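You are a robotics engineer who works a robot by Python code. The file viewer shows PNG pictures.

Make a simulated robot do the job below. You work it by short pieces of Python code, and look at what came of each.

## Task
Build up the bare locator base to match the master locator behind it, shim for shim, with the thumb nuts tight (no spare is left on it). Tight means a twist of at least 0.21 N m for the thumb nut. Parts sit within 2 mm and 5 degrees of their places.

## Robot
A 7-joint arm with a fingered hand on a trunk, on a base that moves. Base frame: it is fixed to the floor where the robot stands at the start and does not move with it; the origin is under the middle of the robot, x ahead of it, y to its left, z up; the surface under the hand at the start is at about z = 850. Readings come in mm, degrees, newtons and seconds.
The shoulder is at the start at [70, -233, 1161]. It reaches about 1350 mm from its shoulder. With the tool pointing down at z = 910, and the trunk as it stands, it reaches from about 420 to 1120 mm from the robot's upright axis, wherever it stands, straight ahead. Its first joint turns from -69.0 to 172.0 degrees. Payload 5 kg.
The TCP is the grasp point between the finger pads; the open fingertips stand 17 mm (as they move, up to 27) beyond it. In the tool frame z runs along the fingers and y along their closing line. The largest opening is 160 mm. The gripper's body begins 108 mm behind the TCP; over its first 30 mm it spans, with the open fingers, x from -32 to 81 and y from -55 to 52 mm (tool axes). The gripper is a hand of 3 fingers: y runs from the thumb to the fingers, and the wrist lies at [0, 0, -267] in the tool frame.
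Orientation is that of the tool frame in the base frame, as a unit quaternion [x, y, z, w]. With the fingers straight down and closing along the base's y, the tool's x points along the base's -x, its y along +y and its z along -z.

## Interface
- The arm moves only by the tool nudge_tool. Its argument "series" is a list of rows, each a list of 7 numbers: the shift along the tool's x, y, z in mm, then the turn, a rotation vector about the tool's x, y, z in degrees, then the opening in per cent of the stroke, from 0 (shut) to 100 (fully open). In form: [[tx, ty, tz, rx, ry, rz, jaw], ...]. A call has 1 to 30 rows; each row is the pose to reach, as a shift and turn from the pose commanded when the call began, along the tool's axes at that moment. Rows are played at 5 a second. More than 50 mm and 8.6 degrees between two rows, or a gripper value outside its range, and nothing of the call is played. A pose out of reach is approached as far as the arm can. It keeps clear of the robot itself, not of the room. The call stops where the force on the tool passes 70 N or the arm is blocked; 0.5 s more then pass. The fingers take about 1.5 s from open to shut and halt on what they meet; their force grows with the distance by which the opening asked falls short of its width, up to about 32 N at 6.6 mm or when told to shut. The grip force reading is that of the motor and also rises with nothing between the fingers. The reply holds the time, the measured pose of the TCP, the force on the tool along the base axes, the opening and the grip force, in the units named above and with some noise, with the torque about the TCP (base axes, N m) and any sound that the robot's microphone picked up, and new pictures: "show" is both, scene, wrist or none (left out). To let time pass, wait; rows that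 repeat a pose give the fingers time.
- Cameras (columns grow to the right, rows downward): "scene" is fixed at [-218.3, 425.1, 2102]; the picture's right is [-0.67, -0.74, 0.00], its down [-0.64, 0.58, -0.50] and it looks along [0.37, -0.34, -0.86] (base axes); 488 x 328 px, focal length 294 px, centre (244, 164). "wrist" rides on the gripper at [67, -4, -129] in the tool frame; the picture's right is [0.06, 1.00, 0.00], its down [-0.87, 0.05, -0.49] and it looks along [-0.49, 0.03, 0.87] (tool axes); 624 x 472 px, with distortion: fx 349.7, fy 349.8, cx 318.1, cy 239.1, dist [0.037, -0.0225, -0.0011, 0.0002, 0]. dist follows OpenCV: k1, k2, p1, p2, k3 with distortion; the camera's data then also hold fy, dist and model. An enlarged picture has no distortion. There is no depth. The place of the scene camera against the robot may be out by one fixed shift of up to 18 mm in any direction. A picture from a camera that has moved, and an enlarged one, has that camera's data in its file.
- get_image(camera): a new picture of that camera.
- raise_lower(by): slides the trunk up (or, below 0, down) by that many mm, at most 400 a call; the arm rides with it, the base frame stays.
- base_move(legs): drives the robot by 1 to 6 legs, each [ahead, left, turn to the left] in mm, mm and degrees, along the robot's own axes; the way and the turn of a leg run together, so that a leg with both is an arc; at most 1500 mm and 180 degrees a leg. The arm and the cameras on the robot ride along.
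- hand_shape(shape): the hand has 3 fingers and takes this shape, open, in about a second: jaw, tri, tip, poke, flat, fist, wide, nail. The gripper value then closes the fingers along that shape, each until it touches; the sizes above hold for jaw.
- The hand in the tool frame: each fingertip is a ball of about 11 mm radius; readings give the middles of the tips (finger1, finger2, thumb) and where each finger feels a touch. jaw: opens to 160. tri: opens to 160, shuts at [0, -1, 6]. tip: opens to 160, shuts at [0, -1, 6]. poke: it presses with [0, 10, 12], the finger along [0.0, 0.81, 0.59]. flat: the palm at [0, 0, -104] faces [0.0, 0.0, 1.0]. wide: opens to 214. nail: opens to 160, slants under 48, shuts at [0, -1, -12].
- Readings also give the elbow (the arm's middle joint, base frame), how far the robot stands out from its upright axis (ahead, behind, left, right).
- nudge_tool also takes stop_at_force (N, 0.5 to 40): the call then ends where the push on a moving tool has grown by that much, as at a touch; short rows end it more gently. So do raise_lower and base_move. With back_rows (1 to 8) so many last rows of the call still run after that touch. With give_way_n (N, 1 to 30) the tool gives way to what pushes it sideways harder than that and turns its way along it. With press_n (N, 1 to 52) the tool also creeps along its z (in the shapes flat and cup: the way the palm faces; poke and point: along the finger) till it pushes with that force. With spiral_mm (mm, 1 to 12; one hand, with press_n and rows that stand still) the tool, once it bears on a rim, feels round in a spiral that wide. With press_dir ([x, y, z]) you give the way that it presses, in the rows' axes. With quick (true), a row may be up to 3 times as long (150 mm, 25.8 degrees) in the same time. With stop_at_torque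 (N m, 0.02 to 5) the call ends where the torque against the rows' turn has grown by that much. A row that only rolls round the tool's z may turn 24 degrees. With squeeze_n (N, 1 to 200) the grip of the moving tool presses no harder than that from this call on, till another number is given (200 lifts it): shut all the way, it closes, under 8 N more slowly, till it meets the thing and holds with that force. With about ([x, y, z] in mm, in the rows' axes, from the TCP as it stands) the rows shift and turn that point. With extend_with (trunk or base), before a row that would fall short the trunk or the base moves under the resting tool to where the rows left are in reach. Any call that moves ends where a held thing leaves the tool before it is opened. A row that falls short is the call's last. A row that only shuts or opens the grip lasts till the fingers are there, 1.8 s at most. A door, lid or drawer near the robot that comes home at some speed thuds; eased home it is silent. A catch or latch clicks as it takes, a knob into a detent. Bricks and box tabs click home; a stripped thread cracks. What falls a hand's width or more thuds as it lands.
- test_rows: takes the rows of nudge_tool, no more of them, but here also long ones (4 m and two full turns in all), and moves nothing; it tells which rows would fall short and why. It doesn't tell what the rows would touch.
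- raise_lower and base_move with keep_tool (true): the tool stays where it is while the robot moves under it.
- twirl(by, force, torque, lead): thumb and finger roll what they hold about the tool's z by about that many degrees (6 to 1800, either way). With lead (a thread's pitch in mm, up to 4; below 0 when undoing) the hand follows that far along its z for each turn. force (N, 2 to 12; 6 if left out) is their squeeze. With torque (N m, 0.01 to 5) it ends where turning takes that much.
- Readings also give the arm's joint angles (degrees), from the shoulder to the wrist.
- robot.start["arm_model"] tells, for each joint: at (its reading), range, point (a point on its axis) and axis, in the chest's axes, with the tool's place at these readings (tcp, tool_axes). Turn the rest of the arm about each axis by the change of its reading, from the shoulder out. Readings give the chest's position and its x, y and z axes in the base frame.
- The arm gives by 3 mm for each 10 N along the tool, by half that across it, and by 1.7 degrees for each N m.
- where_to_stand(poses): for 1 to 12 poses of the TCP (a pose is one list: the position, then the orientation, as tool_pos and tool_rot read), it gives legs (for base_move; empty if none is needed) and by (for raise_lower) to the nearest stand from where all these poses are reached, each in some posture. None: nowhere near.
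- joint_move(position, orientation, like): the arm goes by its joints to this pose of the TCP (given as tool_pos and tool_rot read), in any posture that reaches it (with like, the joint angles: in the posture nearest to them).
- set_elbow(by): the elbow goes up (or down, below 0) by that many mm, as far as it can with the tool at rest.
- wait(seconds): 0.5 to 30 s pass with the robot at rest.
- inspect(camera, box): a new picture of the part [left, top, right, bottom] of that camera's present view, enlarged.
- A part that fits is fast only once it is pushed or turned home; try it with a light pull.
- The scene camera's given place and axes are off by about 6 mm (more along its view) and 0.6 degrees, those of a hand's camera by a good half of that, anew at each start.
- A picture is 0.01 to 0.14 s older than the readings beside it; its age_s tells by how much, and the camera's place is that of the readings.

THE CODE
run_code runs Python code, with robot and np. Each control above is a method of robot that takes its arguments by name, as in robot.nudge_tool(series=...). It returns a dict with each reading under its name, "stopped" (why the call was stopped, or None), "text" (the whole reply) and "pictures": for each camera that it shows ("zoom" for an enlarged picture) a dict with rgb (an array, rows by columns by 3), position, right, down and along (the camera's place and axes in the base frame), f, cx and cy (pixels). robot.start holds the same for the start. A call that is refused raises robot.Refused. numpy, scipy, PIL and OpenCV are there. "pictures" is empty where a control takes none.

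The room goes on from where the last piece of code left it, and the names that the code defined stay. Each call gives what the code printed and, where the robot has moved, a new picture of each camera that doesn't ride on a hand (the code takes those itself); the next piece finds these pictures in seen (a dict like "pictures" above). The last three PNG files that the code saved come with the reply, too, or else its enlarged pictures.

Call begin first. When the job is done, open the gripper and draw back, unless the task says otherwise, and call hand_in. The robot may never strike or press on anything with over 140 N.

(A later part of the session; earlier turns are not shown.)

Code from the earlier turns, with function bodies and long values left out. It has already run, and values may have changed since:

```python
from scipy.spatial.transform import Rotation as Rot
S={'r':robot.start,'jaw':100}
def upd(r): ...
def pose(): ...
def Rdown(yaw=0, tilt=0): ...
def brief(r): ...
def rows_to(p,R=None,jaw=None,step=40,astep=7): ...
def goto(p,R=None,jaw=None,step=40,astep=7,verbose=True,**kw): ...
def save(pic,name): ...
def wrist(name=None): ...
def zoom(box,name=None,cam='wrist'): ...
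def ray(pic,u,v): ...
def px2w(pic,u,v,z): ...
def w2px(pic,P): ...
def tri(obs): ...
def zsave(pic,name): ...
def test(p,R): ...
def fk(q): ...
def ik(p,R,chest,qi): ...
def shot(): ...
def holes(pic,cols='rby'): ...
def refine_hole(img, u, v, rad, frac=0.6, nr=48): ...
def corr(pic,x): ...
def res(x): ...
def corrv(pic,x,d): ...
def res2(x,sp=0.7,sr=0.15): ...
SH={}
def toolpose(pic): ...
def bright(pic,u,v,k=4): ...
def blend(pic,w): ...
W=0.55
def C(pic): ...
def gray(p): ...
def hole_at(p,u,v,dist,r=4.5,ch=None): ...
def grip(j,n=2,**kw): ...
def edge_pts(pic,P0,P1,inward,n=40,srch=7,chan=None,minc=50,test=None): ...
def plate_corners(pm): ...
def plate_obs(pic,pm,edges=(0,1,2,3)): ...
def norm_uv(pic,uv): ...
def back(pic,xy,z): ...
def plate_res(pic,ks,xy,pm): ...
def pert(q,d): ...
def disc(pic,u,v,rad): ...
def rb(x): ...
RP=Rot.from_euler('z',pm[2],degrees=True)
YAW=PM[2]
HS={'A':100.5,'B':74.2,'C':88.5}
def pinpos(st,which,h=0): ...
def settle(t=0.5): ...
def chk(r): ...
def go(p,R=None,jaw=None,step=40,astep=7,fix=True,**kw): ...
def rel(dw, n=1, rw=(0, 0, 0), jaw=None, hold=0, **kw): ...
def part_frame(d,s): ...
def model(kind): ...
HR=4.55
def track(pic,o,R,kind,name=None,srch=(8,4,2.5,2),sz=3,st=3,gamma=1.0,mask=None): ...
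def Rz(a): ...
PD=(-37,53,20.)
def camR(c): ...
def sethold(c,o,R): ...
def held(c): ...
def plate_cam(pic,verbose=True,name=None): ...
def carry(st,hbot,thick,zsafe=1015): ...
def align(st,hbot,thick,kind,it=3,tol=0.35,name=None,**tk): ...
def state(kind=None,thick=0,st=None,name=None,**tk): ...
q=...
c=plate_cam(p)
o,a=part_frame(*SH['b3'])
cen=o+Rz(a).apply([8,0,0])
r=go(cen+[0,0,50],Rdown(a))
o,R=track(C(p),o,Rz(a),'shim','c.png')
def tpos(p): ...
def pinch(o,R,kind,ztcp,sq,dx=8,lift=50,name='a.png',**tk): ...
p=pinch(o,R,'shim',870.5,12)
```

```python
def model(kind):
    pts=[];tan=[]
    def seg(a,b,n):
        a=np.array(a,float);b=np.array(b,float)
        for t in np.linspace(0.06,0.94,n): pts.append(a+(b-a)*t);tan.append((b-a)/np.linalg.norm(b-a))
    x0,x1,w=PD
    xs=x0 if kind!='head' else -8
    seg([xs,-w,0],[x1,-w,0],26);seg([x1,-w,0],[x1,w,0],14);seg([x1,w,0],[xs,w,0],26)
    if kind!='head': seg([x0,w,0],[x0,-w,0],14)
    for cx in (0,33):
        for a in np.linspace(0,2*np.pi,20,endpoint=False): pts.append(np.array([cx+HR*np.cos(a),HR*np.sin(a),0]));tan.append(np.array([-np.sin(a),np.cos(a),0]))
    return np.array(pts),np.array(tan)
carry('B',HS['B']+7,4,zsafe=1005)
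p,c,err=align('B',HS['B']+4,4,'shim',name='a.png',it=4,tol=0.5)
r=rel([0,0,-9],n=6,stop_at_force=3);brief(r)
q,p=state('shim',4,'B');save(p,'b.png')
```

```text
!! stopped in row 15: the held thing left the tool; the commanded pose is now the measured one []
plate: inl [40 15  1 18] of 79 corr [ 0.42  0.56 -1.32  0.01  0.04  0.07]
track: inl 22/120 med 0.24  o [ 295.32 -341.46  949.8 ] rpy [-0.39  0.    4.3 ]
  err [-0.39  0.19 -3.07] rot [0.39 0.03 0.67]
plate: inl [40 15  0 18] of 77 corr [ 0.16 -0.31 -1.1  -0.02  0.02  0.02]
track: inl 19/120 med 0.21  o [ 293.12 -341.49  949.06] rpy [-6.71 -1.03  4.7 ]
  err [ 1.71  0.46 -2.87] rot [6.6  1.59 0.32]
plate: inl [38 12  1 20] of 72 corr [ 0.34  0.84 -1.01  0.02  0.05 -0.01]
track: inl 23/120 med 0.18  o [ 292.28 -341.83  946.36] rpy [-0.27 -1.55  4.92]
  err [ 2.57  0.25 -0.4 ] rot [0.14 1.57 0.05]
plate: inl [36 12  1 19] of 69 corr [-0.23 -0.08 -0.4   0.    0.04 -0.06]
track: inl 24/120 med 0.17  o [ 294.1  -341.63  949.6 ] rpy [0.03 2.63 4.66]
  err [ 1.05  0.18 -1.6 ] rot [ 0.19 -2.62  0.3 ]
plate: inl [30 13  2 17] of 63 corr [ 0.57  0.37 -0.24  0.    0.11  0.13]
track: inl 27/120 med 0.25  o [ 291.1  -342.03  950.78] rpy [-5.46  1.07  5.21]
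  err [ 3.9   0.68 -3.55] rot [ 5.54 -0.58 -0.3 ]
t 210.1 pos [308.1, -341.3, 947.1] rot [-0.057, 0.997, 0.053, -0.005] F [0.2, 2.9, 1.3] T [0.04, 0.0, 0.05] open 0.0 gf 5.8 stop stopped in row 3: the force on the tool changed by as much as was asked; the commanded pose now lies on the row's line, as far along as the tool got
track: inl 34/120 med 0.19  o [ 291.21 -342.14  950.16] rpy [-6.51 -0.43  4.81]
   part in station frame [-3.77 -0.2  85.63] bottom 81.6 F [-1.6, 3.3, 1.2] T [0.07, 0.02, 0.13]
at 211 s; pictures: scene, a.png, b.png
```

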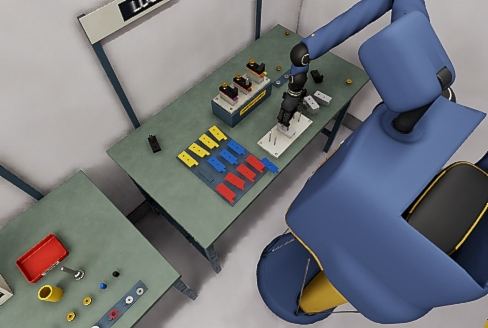

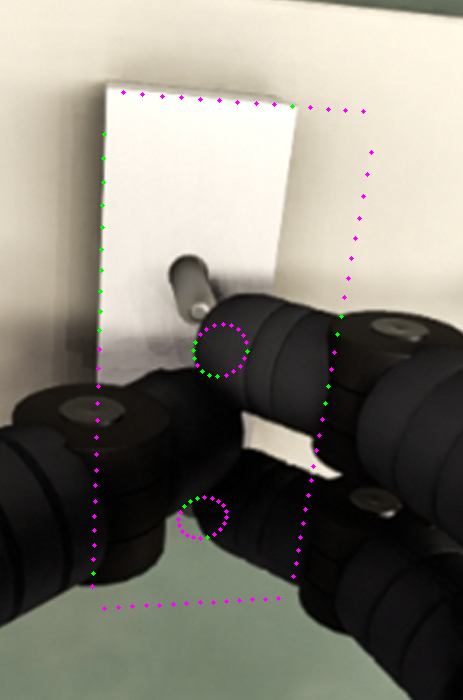

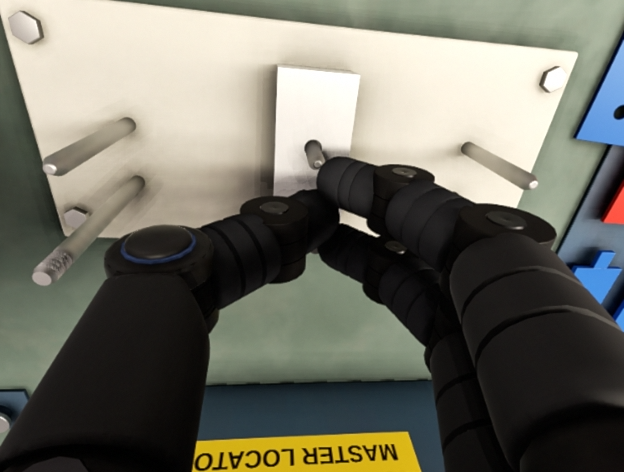

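```python
class Abort(Exception): pass
def chk(r):
    if r['stopped'] or 'out of reach' in r['text']: print('!!',r['stopped'],[l for l in r['text'].split('\n') if 'reach' in l])
    if r['stopped'] and 'left the tool' in r['stopped']: raise Abort('dropped')
    if 'out of reach' in r['text']: raise Abort('reach')
r=rel([0,0,70],n=5);chk(r)
go([310,-341,1030],Rdown(YAW),jaw=60,fix=False)
go([300,-120,1000],Rdown(YAW,12),fix=False)
p=shot();save(p,'a.png');save(zoom([200,30,440,210]),'b.png');brief(S['r'])
```

```text
t 219.2 pos [301.3, -119.9, 999.9] rot [-0.042, 0.994, -0.005, -0.104] F [0.1, 0.1, -1.3] T [0.01, 0.01, 0.02] open 96.0 gf 0.0 stop None
at 219 s; pictures: scene, a.png, b.png
```

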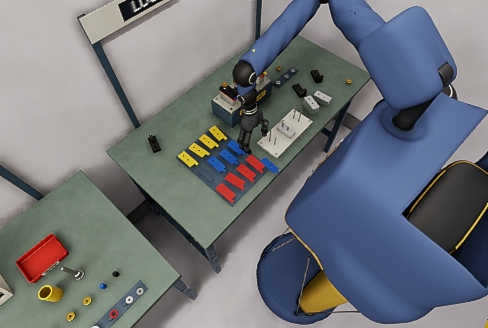

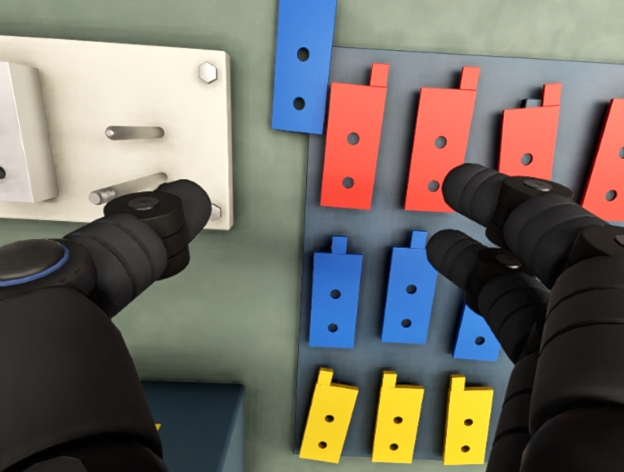

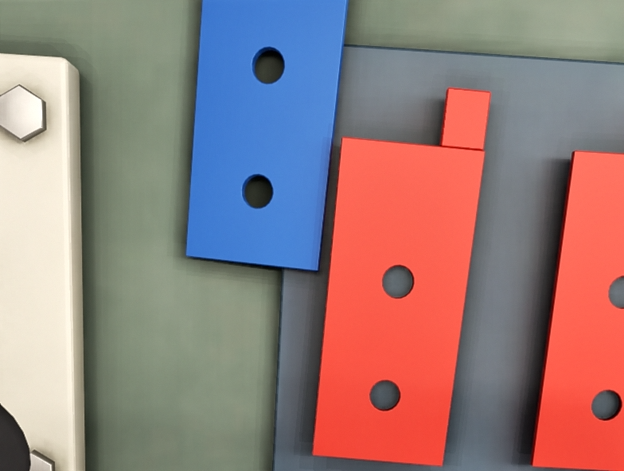

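```python
def Rgr(a,roll=1.3): return Rz(a)*Rot.from_euler('x',roll,degrees=True)*Rdown(0)
def inhand(p,kind='shim',name=None,**tk):
    c=C(p);o,R=track(c,*held(c),kind,name,**tk);sethold(c,o,R)
    tp,tR=toolpose(blend(p,W));q=tR.inv().apply(o+R.apply([8,0,0])-tp);rr=(Rdown(0)*tR.inv()*R).as_euler('xyz',degrees=True)
    print('    in tool: top centre',q,'rpy',rr,'tips',S['r']['fingertips'],'touch',S['r'].get('touch'),'open',S['r']['opening'],'gf',S['r']['gripper_force'])
    return q,rr
def hover_shim(key,jaw=29,dx=8):
    o,a=part_frame(*SH[key]);cen=o+Rz(a).apply([dx,0.5,0])
    go([cen[0],cen[1],max(pose()[0][2],930)],Rgr(a),fix=False,jaw=jaw)
    go([cen[0],cen[1],886],Rgr(a),stop_at_force=5,step=15)
    for k in range(3):
        p1=shot();c=C(p1);o,R=track(c,o,Rz(a),'shim');a=R.as_euler('xyz',degrees=True)[2]
        tgt=o+Rz(a).apply([dx,0.5,0]);tgt[2]=886;d=tgt-tpos(p1);print('  off',d)
        if np.linalg.norm(d[:2])<0.8: break
        goto(pose()[0]+d,Rgr(a),verbose=False)
    return o,a
o,a=hover_shim('b2')
r=rel([0,0,-12],n=4,stop_at_force=3);chk(r);brief(r)
r=upd(robot.nudge_tool(series=[[0,0,0,0,0,0,S['jaw']]]*8,press_n=5));print(r['text'])
p1=shot();c=C(p1);o1,R1=track(c,o,Rz(a),'shim');sethold(c,o1,R1);inhand(p1);brief(S['r']);save(p1,'a.png')
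```

```text
track: inl 116/120 med 0.10  o [392.83  41.62 866.49] rpy [-0.13  0.1   3.06]
  off [-0.2   0.6  -0.48]
t 230.1 pos [401.9, 42.2, 875.3] rot [-0.03, 0.999, 0.012, -0.001] F [0.2, 0.6, -0.3] T [-0.01, -0.05, 0.01] open 45.4 gf 0.1 stop None
clock: 231.9
tool_pos: [400.7, 41.0, 873.2]
tool_rot: [-0.029, 1.0, 0.009, 0.0]
wrist_force: [-1.2, 0.0, 4.8]
mean force: [-0.67, -0.14, 4.07]
wrist_torque: [-0.18, 0.01, -0.02]
opening: 46.5
gripper_force: 0.1
shape: jaw
fingertips: [[15.0, 33.8, 7.4], [-15.8, 33.4, 5.5], [0.1, -34.9, 5.2]]
touch: [-, -, [-0.7, -38.8, 17.7]]
joint angles: [86.7, 8.2, -116.9, 101.4, -62.7, -8.6, 88.2]
elbow: [411.7, -342.5, 1429.4]
joints allow a turn about the tool's z of: [90.0, -270.0]
trunk travel left (down, up): [-865.0, 75.0]
robot x, y, heading: [-216.6, -59.7, -0.3]
stands out: [707.0, 280.0, 280.0, 364.0]
chest position: [-208.4, -61.9, 1476.8]
chest axes: [[1.0, -0.005, -0.0045], [0.005, 1.0, 0.0017], [0.0045, -0.0018, 1.0]]
track: inl 117/120 med 0.10  o [392.84  41.23 866.16] rpy [-0.06  0.05  3.11]
track: inl 117/120 med 0.10  o [392.85  41.23 866.14] rpy [-0.04  0.03  3.11]
    in tool: top centre [0.22 0.31 6.68] rpy [-1.04  0.03 -0.24] tips [[15.0, 33.8, 7.4], [-15.8, 33.4, 5.5], [0.1, -34.9, 5.2]] touch [None, None, [0.5, -38.5, 18.4]] open 46.5 gf 0.2
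t 232.4 pos [400.7, 41.1, 873.2] rot [-0.029, 1.0, 0.009, 0.0] F [-0.3, 0.3, 4.9] T [-0.22, -0.01, -0.03] open 46.5 gf 0.2 stop None
at 232 s; pictures: scene, a.png
```

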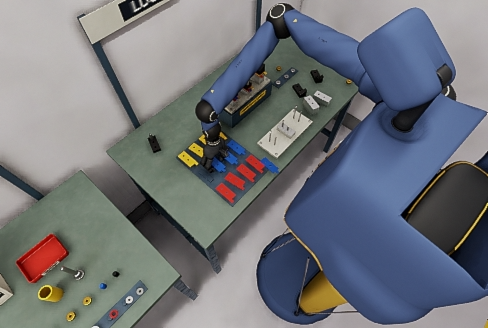

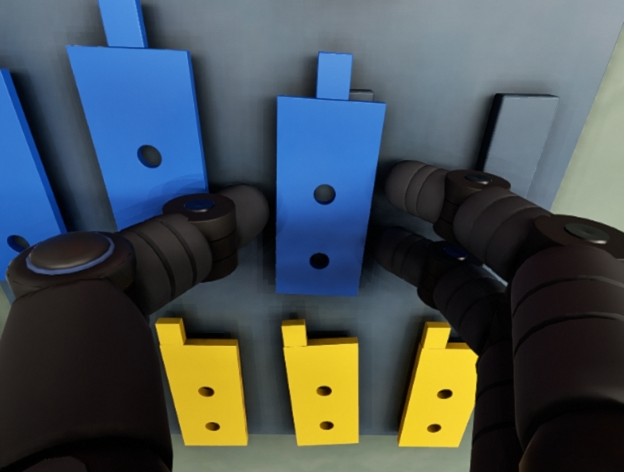

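```python
r=rel([0,0,0],n=2,rw=(-1.0,0,0),press_n=4);print(r['touch'],r['fingertips']);brief(r)
r=grip(0,n=3,squeeze_n=4,press_n=3);brief(r)
inhand(shot())
r=rel([0,0,6],n=2);chk(r)
for i in range(4):
    p=shot();inhand(p);settle(3)
save(p,'a.png');brief(S['r'])
```

```text
[None, None, [-0.6, -39.3, 19.0]] [[14.7, 34.0, 6.3], [-15.8, 33.4, 5.5], [0.1, -34.9, 5.2]]
t 233.3 pos [401.8, 42.4, 872.2] rot [-0.028, 1.0, 0.003, -0.001] F [-0.4, 0.5, 3.2] T [-0.12, -0.03, 0.0] open 45.6 gf 0.0 stop None
t 234.5 pos [401.4, 41.9, 872.1] rot [-0.028, 1.0, 0.003, -0.001] F [0.1, -1.5, 2.7] T [-0.1, 0.02, 0.0] open 36.4 gf 4.1 stop None
track: inl 106/120 med 0.10  o [392.7   41.44 865.79] rpy [ 0.01 -0.05  3.1 ]
    in tool: top centre [0.38 0.22 6.62] rpy [-0.32 -0.16 -0.09] tips [[15.1, 28.9, 5.9], [-15.2, 28.6, 6.5], [0.1, -30.1, 5.0]] touch [[15.5, 20.3, 6.7], [-14.6, 19.8, 7.0], [-0.7, -24.7, 10.9]] open 36.4 gf 3.9
track: inl 107/120 med 0.10  o [393.03  40.37 870.66] rpy [ 0.13 -0.31  3.12]
    in tool: top centre [0.39 0.41 6.68] rpy [-0.38 -0.45 -0.07] tips [[15.1, 28.9, 5.9], [-15.2, 28.6, 6.5], [0.1, -30.1, 5.0]] touch [[15.3, 19.9, 7.3], [-14.8, 20.1, 6.8], [-0.1, -20.5, 6.1]] open 36.5 gf 4.2
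track: inl 106/120 med 0.10  o [393.08  40.31 870.69] rpy [ 0.06 -0.28  3.11]
    in tool: top centre [0.39 0.4  6.66] rpy [-0.44 -0.42 -0.08] tips [[15.1, 28.9, 5.9], [-15.2, 28.6, 6.5], [0.1, -30.1, 5.0]] touch [[14.7, 19.5, 6.5], [-16.1, 20.2, 7.1], [-0.3, -19.7, 7.8]] open 36.5 gf 4.4
track: inl 106/120 med 0.09  o [393.03  40.31 870.67] rpy [ 0.08 -0.31  3.11]
    in tool: top centre [0.39 0.41 6.67] rpy [-0.43 -0.46 -0.08] tips [[15.1, 28.9, 5.9], [-15.2, 28.6, 6.5], [0.1, -30.1, 5.0]] touch [[15.0, 19.4, 7.1], [-15.2, 20.0, 6.6], [0.3, -20.3, 6.9]] open 36.5 gf 3.6
track: inl 107/120 med 0.09  o [393.03  40.31 870.68] rpy [ 0.09 -0.31  3.11]
    in tool: top centre [0.39 0.4  6.67] rpy [-0.41 -0.45 -0.08] tips [[15.1, 28.9, 5.9], [-15.2, 28.6, 6.5], [0.1, -30.1, 5.0]] touch [[14.5, 20.0, 7.3], [-15.5, 20.3, 7.0], [-0.4, -20.2, 6.5]] open 36.5 gf 4.0
t 249.8 pos [401.4, 40.1, 876.8] rot [-0.028, 1.0, 0.005, -0.001] F [0.4, 0.4, -0.7] T [0.02, 0.02, 0.0] open 36.4 gf 4.0 stop None
at 250 s; pictures: scene, a.png
```

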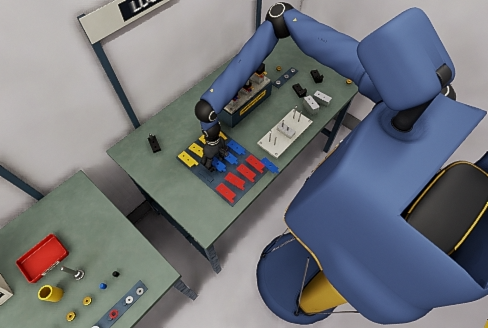

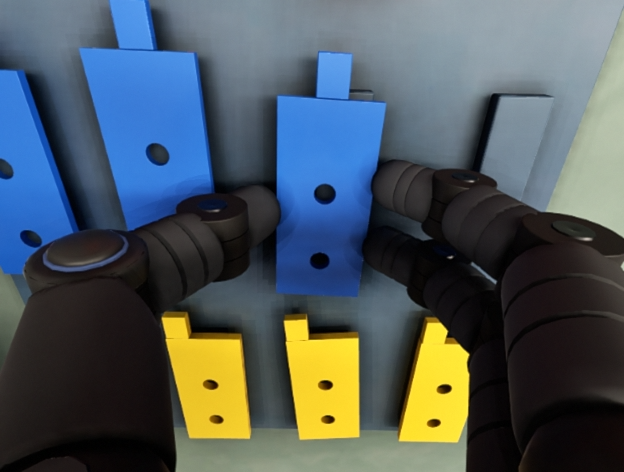

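```python
for k in range(2):
    rows=[[x,y,-z,0,0,0,0] for x,y,z in [(0,0,3),(8,0,6),(18,0,6),(8,3,6),(-4,3,6),(-16,0,6),(-6,-3,6),(4,0,6),(0,0,3),(0,0,0)]]
    r=upd(robot.nudge_tool(series=rows));chk(r)
    inhand(shot())
```

```text
track: inl 106/120 med 0.10  o [392.64  42.06 871.99] rpy [ 0.54 -0.35  3.33]
    in tool: top centre [0.39 0.08 6.66] rpy [ 0.01 -0.49  0.15] tips [[15.0, 29.1, 6.4], [-15.3, 27.4, 6.3], [0.1, -30.1, 5.0]] touch [[15.8, 19.1, 6.5], [-15.4, 19.4, 7.3], [-0.2, -20.9, 6.8]] open 36.4 gf 4.3
track: inl 106/120 med 0.10  o [393.34  41.84 870.76] rpy [ 0.54 -0.33  3.35]
    in tool: top centre [0.4  0.08 6.68] rpy [ 0.03 -0.48  0.16] tips [[15.0, 29.1, 6.4], [-15.3, 27.4, 6.3], [0.1, -30.1, 5.0]] touch [[15.1, 18.6, 7.2], [-14.8, 19.1, 7.8], [0.0, -20.6, 6.6]] open 36.4 gf 3.8
at 255 s; pictures: scene
```

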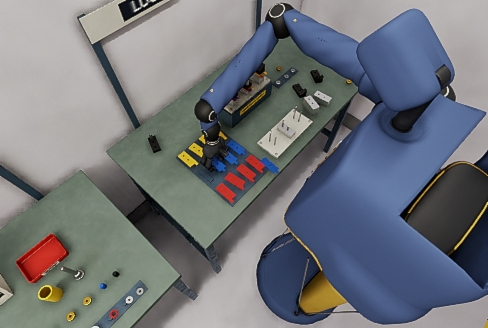

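```python
def glide(p,R=None,v=14,av=3,**kw):
    p0,R0=pose()
    if R is None: R=R0
    d=R0.inv().apply(np.array(p,float)-p0); rv=(R0.inv()*R).as_rotvec(degrees=True)
    n=int(min(30,max(3,np.ceil(np.linalg.norm(d)/v)+2,np.ceil(np.linalg.norm(rv)/av)+1)))
    t=np.arange(1,n+1)/n;s=0.5*(1-np.cos(np.pi*t))*0.8+0.2*t
    r=upd(robot.nudge_tool(series=[[float(x) for x in list(d*k)+list(rv*k)+[S['jaw']]] for k in s],**kw));chk(r)
    if r['stopped']: raise Abort(r['stopped'])
    return settle()
def heldok(kind='shim',**tk):
    p=shot()
    if S['r']['opening']<30: raise Abort('lost')
    return inhand(p,kind,**tk)
def target(st,hbot,thick):
    p=shot();c=C(p);o,R=held(c);p0,R0=pose()
    ot=pinpos(st,'d',hbot+thick);dR=Rz(YAW)*R.inv();return ot+dR.apply(p0-o),dR*R0
glide([403,42,900],v=8);heldok()
pt,Rt=target('B',HS['B']+6,4)
glide([425,-160,900],Rt);heldok()
glide([425,pt[1]+10,900],Rt);heldok()
glide([425,pt[1]+10,pt[2]+15],Rt,v=10);heldok()
glide(pt+[0,0,12],Rt,v=10);heldok()
glide(pt,Rt,v=5);heldok()
```

```text
track: inl 106/120 med 0.10  o [393.89  40.05 894.83] rpy [ 0.7  -0.51  3.29]
    in tool: top centre [0.32 0.06 6.89] rpy [ 0.2  -0.66  0.1 ] tips [[15.0, 29.1, 6.4], [-15.3, 27.4, 6.3], [0.1, -30.1, 5.0]] touch [[14.4, 18.9, 6.9], [-14.4, 19.4, 6.5], [0.1, -20.8, 6.8]] open 36.4 gf 4.1
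track: inl 105/120 med 0.10  o [ 418.4  -159.27  894.16] rpy [0.13 0.04 4.81]
    in tool: top centre [0.25 0.06 7.04] rpy [ 0.21 -0.51  0.1 ] tips [[15.0, 29.1, 6.4], [-15.3, 27.4, 6.3], [0.1, -30.1, 5.0]] touch [[15.4, 18.4, 7.1], [-14.4, 18.9, 6.5], [0.7, -21.3, 7.5]] open 36.4 gf 4.1
track: inl 107/120 med 0.11  o [ 418.57 -331.48  893.25] rpy [-0.26 -0.02  5.35]
    in tool: top centre [0.23 0.04 7.14] rpy [ 0.28 -0.62  0.14] tips [[15.0, 29.1, 6.4], [-15.3, 27.4, 6.3], [0.1, -30.1, 5.0]] touch [[15.1, 18.6, 6.6], [-15.6, 18.9, 7.7], [-0.3, -21.0, 6.9]] open 36.4 gf 3.8
track: inl 97/120 med 0.11  o [ 417.1  -333.19  964.1 ] rpy [ 0.27 -0.24  4.88]
    in tool: top centre [0.36 0.01 7.07] rpy [ 0.27 -1.01  0.15] tips [[15.0, 29.1, 6.4], [-15.3, 27.4, 6.3], [0.1, -30.1, 5.0]] touch [[14.5, 18.4, 8.3], [-14.6, 19.4, 7.4], [0.4, -20.7, 6.5]] open 36.4 gf 3.6
track: inl 95/120 med 0.16  o [ 293.61 -341.98  960.52] rpy [ 0.32 -0.37  5.39]
    in tool: top centre [ 0.58 -0.01  7.07] rpy [ 0.34 -1.06  0.23] tips [[15.0, 29.1, 6.4], [-15.3, 27.4, 6.3], [0.1, -30.1, 5.0]] touch [[14.6, 18.7, 7.2], [-14.9, 19.1, 6.9], [-0.3, -21.4, 6.8]] open 36.4 gf 3.8
track: inl 97/120 med 0.22  o [ 294.58 -342.78  947.25] rpy [-0.22 -0.53  4.84]
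    in tool: top centre [0.54 0.03 6.94] rpy [ 0.03 -0.88  0.23] tips [[15.0, 29.1, 6.4], [-15.3, 27.4, 6.3], [0.1, -30.1, 5.0]] touch [[15.3, 19.3, 7.1], [-15.3, 18.7, 6.4], [0.4, -20.4, 6.9]] open 36.4 gf 4.5
at 277 s; pictures: scene
```

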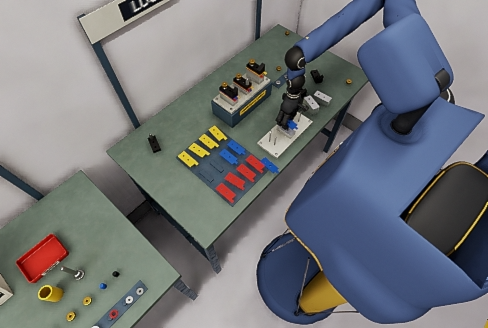

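```python
def align(st,hbot,thick,kind,it=4,tol=0.5,name=None,minin=60,**tk):
    for k in range(it+1):
        p=shot();c=plate_cam(p,verbose=False);o,R=held(c)
        if S['r']['opening']<30: raise Abort('lost')
        o,R=track(c,o,R,kind,srch=(3,2,2),sz=1,st=1,name=name,**tk);sethold(c,o,R)
        ot=pinpos(st,'d',hbot+thick);Rt=Rz(YAW)
        dR=Rt*R.inv();mid=np.array([30,0,-thick]);err=ot+Rt.apply(mid)-(o+R.apply(mid))
        print('  err',err,'rot',dR.as_rotvec(degrees=True))
        if (np.linalg.norm(err[:2])<tol and abs(err[2])<1.5 and dR.magnitude()<np.radians(0.8)) or k==it: break
        if np.linalg.norm(err)>8 or dR.magnitude()>np.radians(5): raise Abort('align')
        p0,R0=pose();g=1 if k==0 else 0.7
        dp=(ot-o)+(dR.apply(p0-o)-(p0-o))
        r=rel(dp*g,n=2,rw=dR.as_rotvec(degrees=True)*g,stop_at_force=3);chk(r)
    return p,c,err
p,c,err=align('B',HS['B']+3,4,'shim',name='a.png')
r=rel([0,0,-8],n=8,stop_at_force=2);brief(r)
q,p=state('shim',4,'B');save(p,'b.png')
```

```text
track: inl 96/120 med 0.19  o [ 294.13 -342.25  947.16] rpy [-0.31 -0.45  4.95]
  err [ 0.79  0.66 -1.67] rot [0.27 0.47 0.01]
track: inl 99/120 med 0.20  o [ 294.38 -341.41  946.2 ] rpy [ 0.12 -0.05  4.97]
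  err [ 0.57 -0.22 -0.51] rot [-0.12  0.04 -0.01]
track: inl 99/120 med 0.20  o [ 294.65 -341.9   945.7 ] rpy [ 0.17 -0.07  4.97]
  err [ 0.3   0.26 -0.01] rot [-0.17  0.06 -0.01]
t 282.1 pos [303.6, -340.4, 945.2] rot [-0.041, 0.999, 0.002, -0.007] F [-0.1, 0.0, -0.7] T [0.01, 0.05, -0.03] open 36.4 gf 4.1 stop None
track: inl 90/120 med 0.21  o [ 294.59 -340.99  937.28] rpy [ 0.4  -0.13  4.91]
   part in station frame [-0.3   0.66 72.75] bottom 68.8 F [-0.3, 0.2, 0.8] T [0.02, -0.01, -0.01]
at 283 s; pictures: scene, a.png, b.png
```

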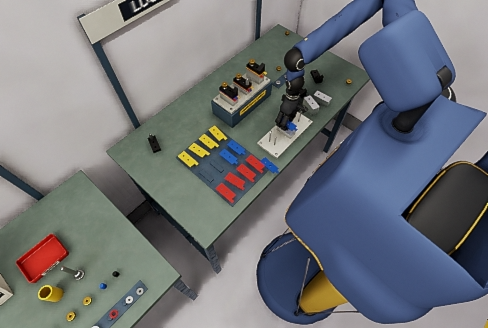

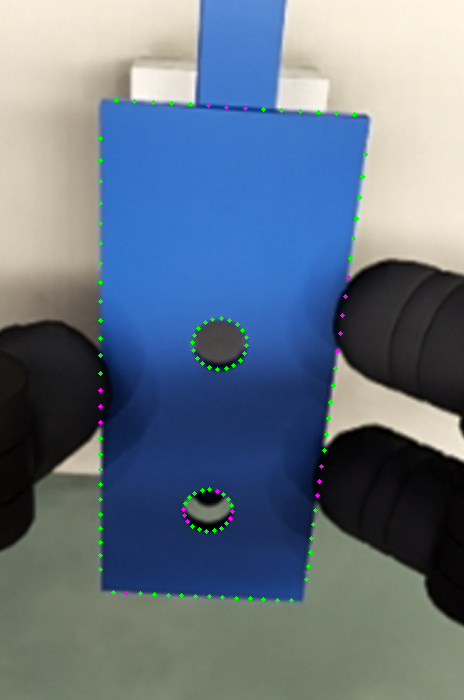

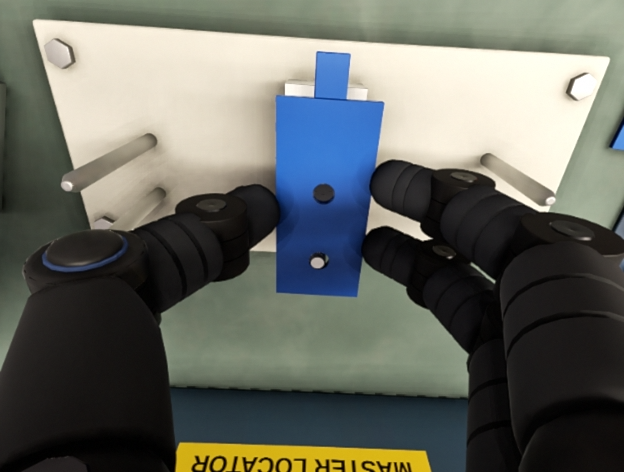

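```python
def lower(st,thick,hseat,kind,f=3,stepz=12,name='b.png',slack=0.7,**tk):
    stops=0
    for i in range(14):
        p=shot();c=plate_cam(p,verbose=False);o,R=held(c)
        o,R=track(c,o,R,kind,srch=(4,2,2),sz=1,st=1.5,**tk);sethold(c,o,R)
        q=RP.inv().apply(o+R.apply([16,0,-thick])-pinpos(st,'d'))-[16,0,0];left=q[2]-hseat
        print('   off',q[:2],'left %.1f'%left,'F',S['r']['wrist_force'],'open',S['r']['opening'])
        if left<slack or stops>=2: break
        d=RP.apply([-0.5*q[0],-0.5*q[1],-min(stepz,left+0.3)])
        r=rel(d,n=max(2,int(-d[2]/2)),stop_at_force=f);chk(r)
        if r['stopped']: stops+=1
    save(p,name);return left
left=lower('B',4,27,'shim')
```

```text
track: inl 92/120 med 0.19  o [ 294.65 -341.01  937.22] rpy [ 0.4  -0.14  4.89]
   off [-0.24  0.64] left 41.7 F [-0.2, -0.4, -0.3] open 36.4
track: inl 92/120 med 0.19  o [ 294.4  -342.31  925.36] rpy [0.28 1.18 5.12]
   off [-0.7  -0.58] left 29.5 F [0.4, -0.2, 0.0] open 35.4
track: inl 87/120 med 0.19  o [ 294.38 -341.9   913.53] rpy [0.23 1.12 5.15]
   off [-0.67 -0.16] left 17.7 F [-0.1, 0.1, -0.6] open 35.4
track: inl 84/120 med 0.20  o [ 295.11 -341.52  901.09] rpy [0.22 1.19 5.13]
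   off [0.08 0.14] left 5.2 F [0.9, 0.3, 0.4] open 35.4
track: inl 90/120 med 0.19  o [ 295.33 -341.57  895.72] rpy [-0.42 -0.29  4.99]
   off [ 0.4  -0.01] left 0.3 F [0.2, 0.3, 0.9] open 35.4
at 291 s; pictures: scene, b.png
```

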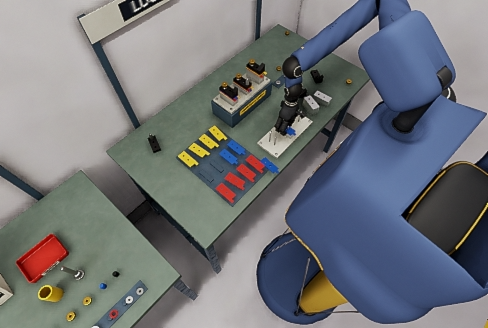

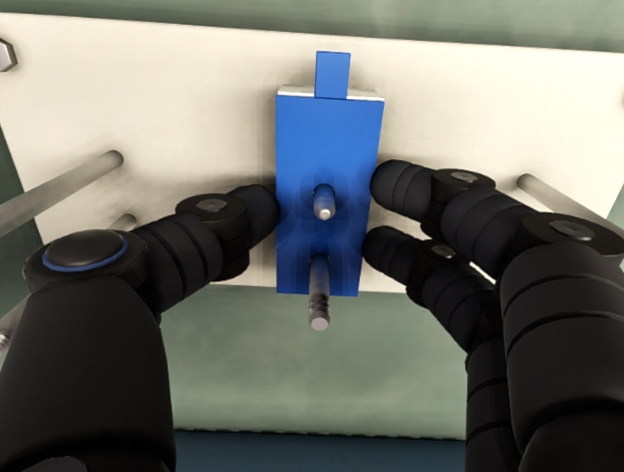

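```python
def release(st,htop,kind,jaw=32,up=55,name='a.png',**tk):
    r=grip(jaw,n=2);chk(r)
    r=rel([0,0,up],n=int(up/10),stop_at_force=5);chk(r)
    p=shot();c=plate_cam(p,verbose=False);o,R=track(c,pinpos(st,'d',htop),Rz(YAW),kind,srch=(4,2,2),**tk);print('seated at',RP.inv().apply(o-pinpos(st,'d')),'expected',htop);save(p,name)
def Rgr(a,roll=0.5): return Rz(a)*Rot.from_euler('x',roll,degrees=True)*Rdown(0)
def pick_shim(key,sq=4,dx=8,jaw=29,name='b.png'):
    o,a=hover_shim(key,jaw,dx)
    r=rel([0,0,-12],n=4,stop_at_force=3);chk(r)
    r=upd(robot.nudge_tool(series=[[0,0,0,0,0,0,S['jaw']]]*6,press_n=4));brief(r);print(r.get('touch'))
    p1=shot();c=C(p1);o1,R1=track(c,o,Rz(a),'shim');sethold(c,o1,R1);q,rr=inhand(p1)
    if q[2]>8.5 or abs(q[1])>3: save(p1,name);raise Abort('tips not down')
    r=grip(0,n=3,squeeze_n=sq,press_n=3);brief(r)
    r=rel([0,0,8],n=4);chk(r);p=shot();q,rr=inhand(p);save(p,name)
    return q,rr
release('B',31,'shim')
go(pose()[0]+[0,0,45],fix=False)
go([480,100,1000],fix=False)
q,rr=pick_shim('y3')
```

```text
track: inl 98/120 med 0.10  o [ 295.57 -341.69  895.48] rpy [-0.08 -0.16  5.  ]
seated at [ 0.61 -0.13 30.95] expected 31
track: inl 116/120 med 0.10  o [510.25 128.33 867.63] rpy [-0.06  0.17  4.92]
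  off [-0.12  2.2  -0.34]
track: inl 117/120 med 0.10  o [510.71 128.6  867.82] rpy [-0.28  0.14  4.89]
  off [-0.52  0.03  0.17]
t 312.3 pos [518.8, 129.7, 872.0] rot [-0.043, 0.999, 0.002, 0.0] F [-0.8, -1.0, 6.0] T [-0.22, 0.0, -0.03] open 45.7 gf 0.1 stop None
[None, None, [-1.1, -39.2, 18.2]]
track: inl 118/120 med 0.09  o [510.61 128.76 867.05] rpy [-0.11  0.12  4.93]
track: inl 118/120 med 0.09  o [510.6  128.76 867.07] rpy [-0.09  0.15  4.93]
    in tool: top centre [0.3  0.17 4.99] rpy [-0.29  0.12  0.  ] tips [[15.3, 34.6, 7.0], [-15.5, 34.2, 5.6], [0.4, -34.6, 4.7]] touch [None, None, [-1.0, -38.9, 17.7]] open 46.0 gf 0.1
t 313.9 pos [518.9, 129.3, 872.0] rot [-0.044, 0.999, 0.003, 0.001] F [1.0, -1.2, 3.6] T [-0.16, -0.03, 0.05] open 38.3 gf 3.6 stop None
track: inl 106/120 med 0.10  o [508.68 127.76 875.23] rpy [ 0.36 -0.37  5.54]
    in tool: top centre [ 0.45 -0.39  5.12] rpy [-0.24 -0.44  0.55] tips [[14.9, 28.2, 6.9], [-15.3, 28.1, 5.1], [-0.3, -30.3, 4.9]] touch [[15.1, 19.1, 6.7], [-14.7, 18.5, 5.6], [-0.7, -21.4, 5.8]] open 38.2 gf 3.8
at 316 s; pictures: scene, a.png, b.png
```

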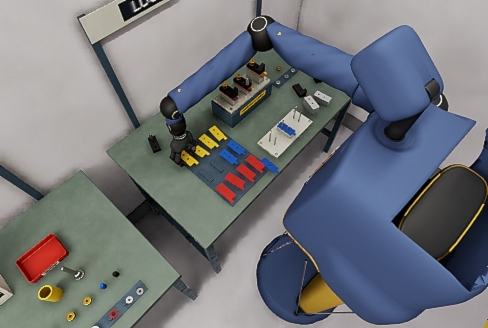

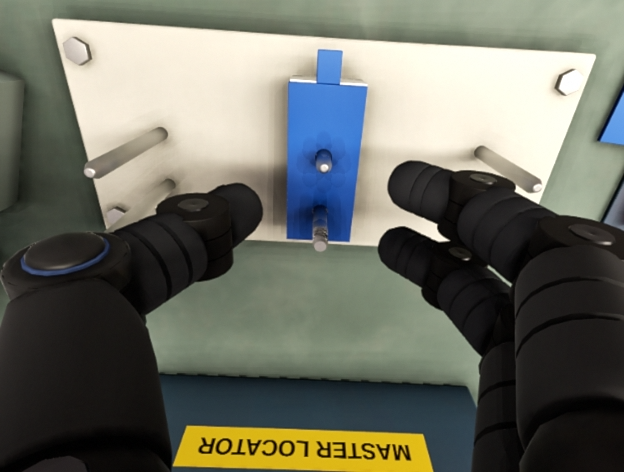

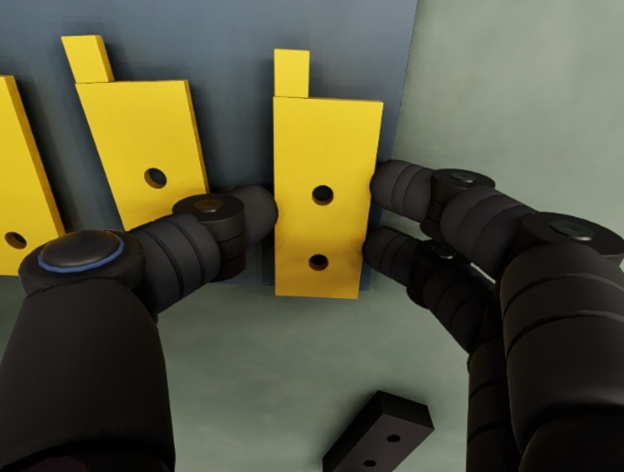

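```python
def carry_shim(st,thick):
    p0=pose()[0]
    glide([p0[0],p0[1],900],v=8);heldok()
    pt,Rt=target(st,HS[st]+6,thick)
    if p0[0]<380: glide([425,p0[1],900],Rt);heldok()
    glide([430,-160,900],Rt);q,rr=heldok()
    if q[2]>8.7: raise Abort('creeps')
    glide([430,pt[1]+10,900],Rt);q,rr=heldok()
    if q[2]>8.9: raise Abort('creeps')
    glide([430,pt[1]+10,pt[2]+15],Rt,v=10);q,rr=heldok()
    if q[2]>9: raise Abort('creeps')
    glide(pt+[0,0,12],Rt,v=10)
    glide(pt,Rt,v=5);heldok()
def thread_shim(st,thick,hseat):
    p,c,err=align(st,HS[st]+3,thick,'shim')
    r=rel([0,0,-8],n=8,stop_at_force=2.5);brief(r);chk(r)
    q,p=state('shim',thick,st);save(p,'a.png')
    if q[2]-thick>HS[st]-3: raise Abort('not on the stud')
    return lower(st,thick,hseat,'shim')
carry_shim('B',5)
left=thread_shim('B',5,31)
```

```text
track: inl 101/120 med 0.08  o [510.08 126.86 894.24] rpy [ 0.36 -0.44  5.5 ]
    in tool: top centre [ 0.43 -0.39  5.22] rpy [-0.21 -0.51  0.51] tips [[14.9, 28.2, 6.9], [-15.3, 28.1, 5.1], [-0.3, -30.3, 4.9]] touch [[15.1, 19.4, 6.1], [-15.1, 18.8, 5.8], [-0.4, -21.2, 6.0]] open 38.2 gf 3.4
track: inl 104/120 med 0.08  o [ 420.11 -159.12  894.13] rpy [ 0.07 -0.09  4.95]
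    in tool: top centre [ 0.34 -0.39  5.35] rpy [-0.19 -0.63  0.53] tips [[14.9, 28.2, 6.9], [-15.3, 28.1, 5.1], [-0.3, -30.3, 4.9]] touch [[15.3, 18.5, 5.6], [-14.4, 18.7, 6.1], [0.6, -21.7, 6.1]] open 38.2 gf 4.1
track: inl 108/120 med 0.09  o [ 421.9  -334.59  894.71] rpy [ 0.11 -0.12  4.99]
    in tool: top centre [ 0.26 -0.39  5.49] rpy [-0.1  -0.69  0.53] tips [[14.9, 28.2, 6.9], [-15.3, 28.1, 5.1], [-0.3, -30.3, 4.9]] touch [[14.6, 18.6, 5.0], [-14.7, 19.0, 6.3], [-0.9, -20.6, 6.2]] open 37.9 gf 4.3
track: inl 98/120 med 0.10  o [ 422.06 -329.83  964.18] rpy [ 0.23 -0.22  5.03]
    in tool: top centre [ 0.36 -0.38  5.4 ] rpy [ 0.04 -0.81  0.54] tips [[14.9, 28.2, 6.9], [-15.3, 28.1, 5.1], [-0.3, -30.3, 4.9]] touch [[15.0, 19.1, 5.9], [-14.8, 18.9, 6.0], [0.2, -20.7, 6.4]] open 37.9 gf 3.6
track: inl 100/120 med 0.11  o [ 295.53 -343.8   949.94] rpy [ 0.46 -0.34  5.05]
    in tool: top centre [ 0.1  -0.38  5.91] rpy [ 0.21 -0.9   0.61] tips [[14.9, 28.2, 6.9], [-15.3, 28.1, 5.1], [-0.3, -30.3, 4.9]] touch [[15.1, 19.2, 6.0], [-14.9, 19.3, 5.7], [0.5, -21.1, 6.1]] open 37.9 gf 3.8
track: inl 101/120 med 0.11  o [ 296.04 -343.25  949.48] rpy [ 0.41 -0.32  5.12]
  err [-1.1   1.5  -2.92] rot [-0.44  0.28 -0.16]
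track: inl 99/120 med 0.10  o [ 294.69 -342.01  947.04] rpy [-0.23 -0.31  5.1 ]
  err [ 0.24  0.34 -0.48] rot [ 0.2   0.33 -0.14]
t 342.3 pos [302.5, -338.9, 944.4] rot [-0.039, 0.999, -0.004, -0.004] F [0.3, -0.2, 0.3] T [0.0, -0.01, 0.03] open 37.9 gf 3.9 stop None
track: inl 95/120 med 0.11  o [ 295.43 -341.24  938.18] rpy [-0.2  -0.23  5.1 ]
   part in station frame [ 0.51  0.33 73.65] bottom 68.7 F [-0.5, 0.3, -0.7] T [-0.02, 0.0, -0.01]
track: inl 95/120 med 0.10  o [ 295.49 -341.25  938.21] rpy [-0.3  -0.23  5.09]
   off [0.58 0.33] left 37.8 F [0.9, -0.4, -0.7] open 37.9
track: inl 91/120 med 0.10  o [ 294.82 -341.46  925.86] rpy [-0.11 -0.39  5.06]
   off [-0.09  0.19] left 25.4 F [0.6, -0.1, -1.6] open 38.0
track: inl 88/120 med 0.11  o [ 294.56 -341.4   914.05] rpy [-0.04 -0.34  5.07]
   off [-0.34  0.28] left 13.6 F [0.1, -0.6, -1.1] open 38.0
track: inl 80/120 med 0.16  o [ 294.76 -342.39  902.06] rpy [-0.35 -0.32  5.06]
   off [-0.23 -0.75] left 1.6 F [0.4, -0.5, -0.6] open 38.0
track: inl 83/120 med 0.13  o [ 294.46 -341.84  900.52] rpy [-0.13 -0.2   5.08]
   off [-0.49 -0.16] left 0.0 F [0.4, 0.0, -0.7] open 38.0
at 351 s; pictures: scene, a.png, b.png
```

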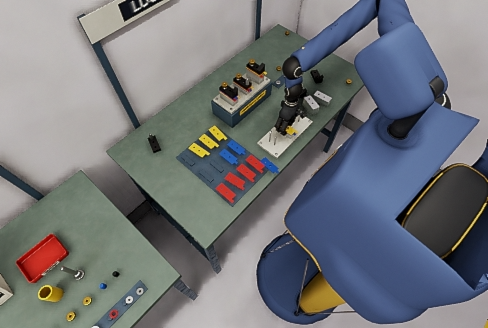

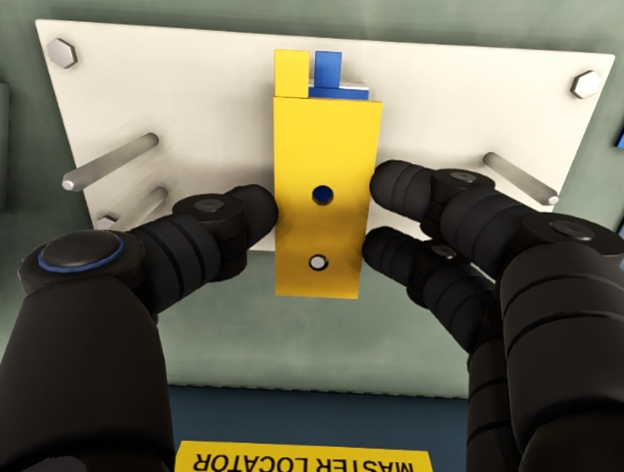

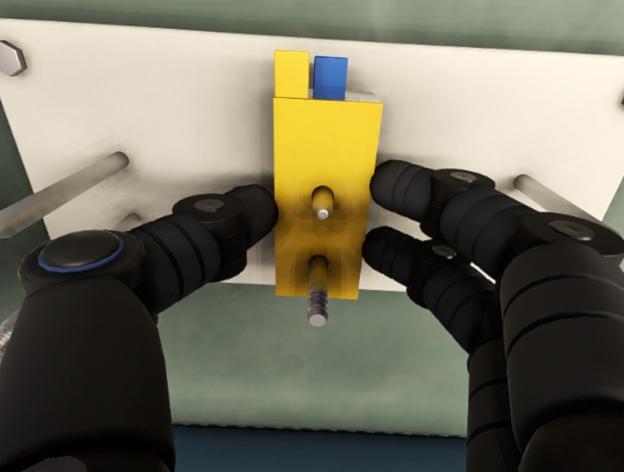

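```python
release('B',36,'shim')
go(pose()[0]+[0,0,40],fix=False)
go([295,-110,995],Rgr(YAW),fix=False)
go([285,-115,930],Rgr(YAW),fix=False,jaw=40)
p=shot();c=C(p);save(p,'b.png')
o,a=part_frame(*SH['r0']);o,R=track(c,o,Rz(a),'shim');oR0=o
print(w2px(c,[[240,-148,858],[273,-146,858]]))
print([(h[0],np.round(h[1:3],1),px2w(c,h[1],h[2],857)) for h in holes(p,'b')])
```

```text
track: inl 101/120 med 0.12  o [ 294.37 -342.01  900.86] rpy [-0.59 -0.53  4.95]
seated at [-0.62 -0.34 36.33] expected 36
track: inl 117/120 med 0.10  o [270.58 -99.36 865.88] rpy [0.8  0.08 3.06]
[[270.83  67.01]
 [270.   132.06]]
[('b', array([409.6, 346.7]), array([428.19, -20.54, 857.  ])), ('b', array([418.1, 314.1]), array([393.69, -23.36, 857.  ])), ('b', array([326. , 350.7]), array([442.18, -87.22, 857.  ])), ('b', array([328.9, 318.9]), array([407.99, -90.28, 857.  ])), ('b', array([279. ,  92.1]), array([ 251.49, -142.81,  857.  ])), ('b', array([282.4,  19.8]), array([ 218.57, -144.02,  857.  ]))]
at 362 s; pictures: scene, a.png, b.png
```

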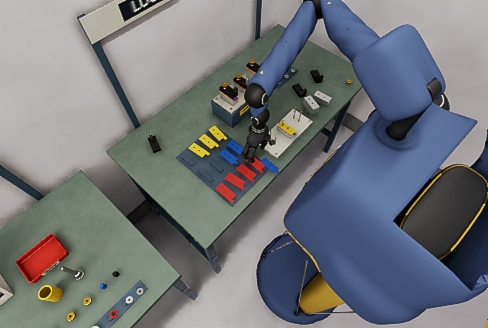

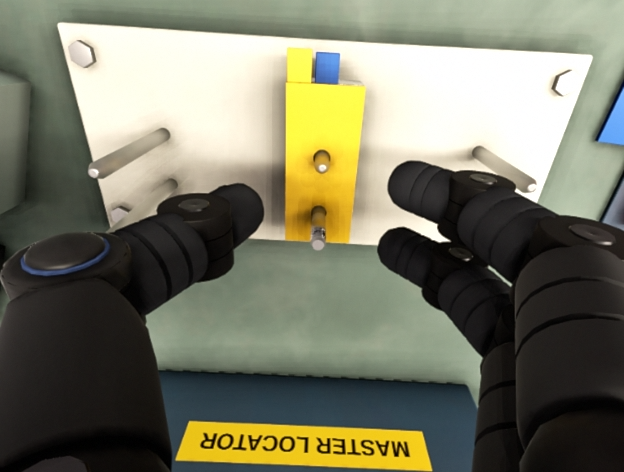

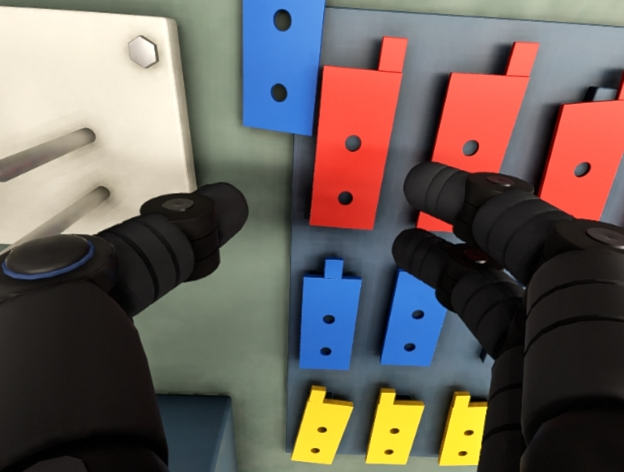

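```python
a=R.as_euler('xyz',degrees=True)[2];SH['r0']=(o.copy(),o+Rz(a).apply([33,0,0]))
def pick_shim(key,sq=4,dx=8,jaw=29,name='b.png',roll=0.5,dy=0.5,zmax=8.5):
    o,a=part_frame(*SH[key]);cen=o+Rz(a).apply([dx,dy,0])
    go([cen[0],cen[1],max(pose()[0][2],930)],Rgr(a,roll),fix=False,jaw=jaw)
    go([cen[0],cen[1],888],Rgr(a,roll),stop_at_force=5,step=15)
    for k in range(3):
        p1=shot();c=C(p1);o,R=track(c,o,Rz(a),'shim');a=R.as_euler('xyz',degrees=True)[2]
        tgt=o+Rz(a).apply([dx,dy,0]);tgt[2]=888;d=tgt-tpos(p1);print('  off',d)
        if np.linalg.norm(d[:2])<0.7: break
        goto(pose()[0]+d,Rgr(a,roll),verbose=False)
    r=rel([0,0,-14],n=4,stop_at_force=3);chk(r)
    r=upd(robot.nudge_tool(series=[[0,0,0,0,0,0,S['jaw']]]*7,press_n=4));brief(r);print(r.get('touch'))
    p1=shot();c=C(p1);o1,R1=track(c,o,Rz(a),'shim');sethold(c,o1,R1);q,rr=inhand(p1)
    if q[2]>zmax or abs(q[1])>3: save(p1,name);raise Abort('tips not down')
    r=grip(0,n=3,squeeze_n=sq,press_n=3);brief(r)
    r=rel([0,0,8],n=4);chk(r);p=shot();q,rr=inhand(p);save(p,name)
    return q,rr
q,rr=pick_shim('r0',dx=16,roll=1.2,dy=-0.3)
```

```text
track: inl 118/120 med 0.10  o [269.6  -99.39 865.98] rpy [-0.11 -0.01  3.21]
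  off [-0.81 -0.25 -0.12]
track: inl 118/120 med 0.11  o [ 269.94 -100.04  865.85] rpy [0.22 0.16 3.21]
  off [0.34 0.09 0.19]
t 370.8 pos [285.1, -99.0, 872.2] rot [-0.026, 1.0, 0.013, 0.002] F [-0.2, -2.5, 4.8] T [0.17, 0.01, -0.05] open 45.8 gf 0.0 stop None
[[17.0, 31.7, 18.5], [-13.9, 32.2, 18.8], None]
track: inl 118/120 med 0.08  o [269.96 -99.76 865.28] rpy [-0.1   0.18  3.12]
track: inl 118/120 med 0.08  o [269.96 -99.76 865.29] rpy [-0.1   0.19  3.12]
    in tool: top centre [ 7.04 -0.35  6.25] rpy [-1.51  0.26  0.15] tips [[15.2, 34.0, 5.7], [-15.1, 34.3, 6.4], [-0.3, -35.4, 5.3]] touch [[17.2, 32.5, 18.6], [-14.2, 32.5, 19.6], None] open 47.0 gf 0.1
t 372.8 pos [285.3, -98.9, 871.9] rot [-0.026, 1.0, 0.012, 0.0] F [0.4, 0.3, 3.2] T [0.09, -0.02, -0.03] open 39.5 gf 4.1 stop None
track: inl 108/120 med 0.10  o [ 269.8  -100.49  871.76] rpy [-0.44 -0.53  3.29]
    in tool: top centre [ 7.35 -0.92  6.8 ] rpy [-1.62 -0.38  0.35] tips [[15.0, 27.7, 6.3], [-15.0, 28.8, 6.1], [-0.3, -32.0, 4.8]] touch [[15.0, 17.8, 6.8], [-14.9, 20.1, 7.0], [-0.6, -21.6, 6.0]] open 37.4 gf 3.7
at 375 s; pictures: scene, b.png
```

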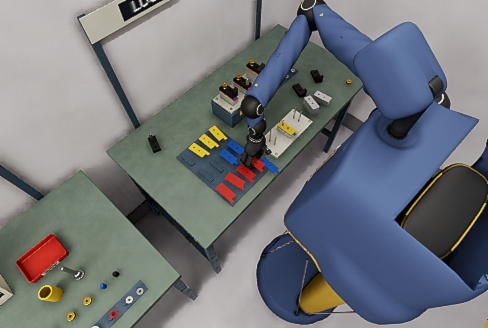

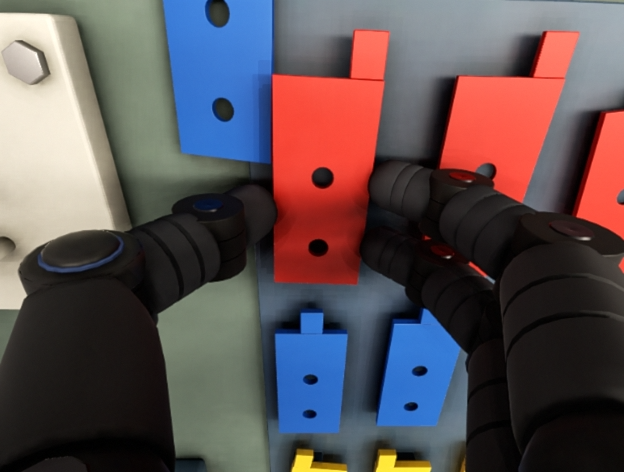

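```python
import io,contextlib
def quiet(f,*a,**k):
    buf=io.StringIO()
    try:
        with contextlib.redirect_stdout(buf): return f(*a,**k)
    finally:
        for l in buf.getvalue().split('\n'):
            if l and not l.startswith('track'): print(l.split(' tips')[0])
quiet(carry_shim,'B',3)
left=quiet(thread_shim,'B',3,36)
```

```text
in tool: top centre [ 7.4  -0.91  6.7 ] rpy [-2.06 -0.33  0.37]
    in tool: top centre [ 7.51 -0.9   6.57] rpy [-1.16 -0.5   0.36]
    in tool: top centre [ 7.42 -0.89  6.83] rpy [-1.58 -0.32  0.32]
    in tool: top centre [ 7.33 -0.88  7.04] rpy [-1.44 -0.48  0.36]
    in tool: top centre [ 7.32 -0.91  7.16] rpy [-1.33 -0.97  0.4 ]
    in tool: top centre [ 7.4  -0.52  7.57] rpy [-3.02 -0.55  0.06]
  err [ 0.24 -0.09 -2.81] rot [0.89 0.46 0.21]
  err [0.05 0.02 0.12] rot [-0.11  0.02  0.09]
t 401.9 pos [310.2, -339.6, 944.9] rot [-0.042, 0.999, 0.027, -0.005] F [-0.5, -0.8, -0.4] T [-0.01, -0.01, 0.02] open 36.5 gf 3.5 stop None
   part in station frame [-0.26  0.31 72.08] bottom 69.1 F [-0.2, 0.8, -0.3] T [0.03, -0.03, 0.01]
   off [-0.17  0.3 ] left 33.1 F [0.0, 0.2, -1.0] open 36.5
!! stopped in row 6: the held thing left the tool; the commanded pose is now the measured one []
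Traceback (most recent call last):
  File "code47", line 6, in quiet
    with contextlib.redirect_stdout(buf): return f(*a,**k)
                                                 ~^^^^^^^^
  File "code44", line 20, in thread_shim
    return lower(st,thick,hseat,'shim')
  File "code42", line 11, in lower
    r=rel(d,n=max(2,int(-d[2]/2)),stop_at_force=f);chk(r)
                                                   ~~~^^^
  File "code36", line 5, in chk
    if r['stopped'] and 'left the tool' in r['stopped']: raise Abort('dropped')
                                                         ^^^^^^^^^^^^^^^^^^^^^^
Abort: dropped
at 405 s; pictures: scene, a.png
```

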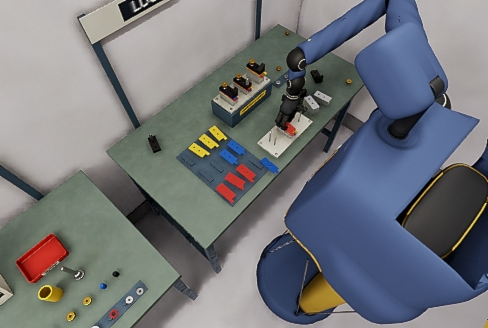

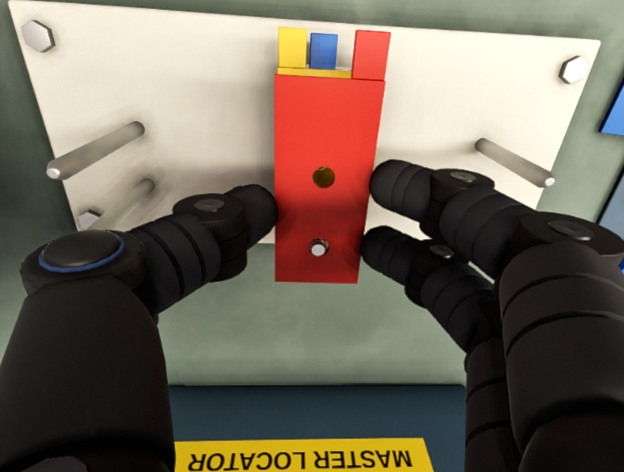

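```python
brief(S['r']);print(S['r']['fingertips'])
p=wrist('a.png')
r=grip(34,n=2);brief(r)
r=rel([0,0,25],n=4,stop_at_force=4);chk(r)
p=shot();save(p,'b.png');save(zoom([230,30,410,300]),'c.png')
c=plate_cam(p,verbose=False);o,R=track(c,pinpos('B','d',39),Rz(YAW),'shim',srch=(4,2,2));print('seated at',RP.inv().apply(o-pinpos('B','d')))
```

```text
t 404.8 pos [310.3, -341.1, 932.8] rot [-0.042, 0.999, 0.027, -0.005] F [0.2, -2.6, 0.5] T [-0.04, 0.01, 0.01] open 32.5 gf 4.1 stop stopped in row 6: the held thing left the tool; the commanded pose is now the measured one
[[15.5, 22.7, 6.4], [-15.4, 23.7, 4.6], [0.6, -28.1, 4.2]]
t 408.4 pos [310.3, -340.7, 932.8] rot [-0.042, 0.999, 0.027, -0.005] F [0.4, 0.3, -0.5] T [0.03, -0.01, -0.03] open 53.7 gf 0.0 stop None
track: inl 92/120 med 0.11  o [ 295.35 -341.86  903.54] rpy [-0.88 -0.    5.02]
seated at [ 0.38 -0.27 39.02]
at 410 s; pictures: scene, a.png, b.png, c.png
```

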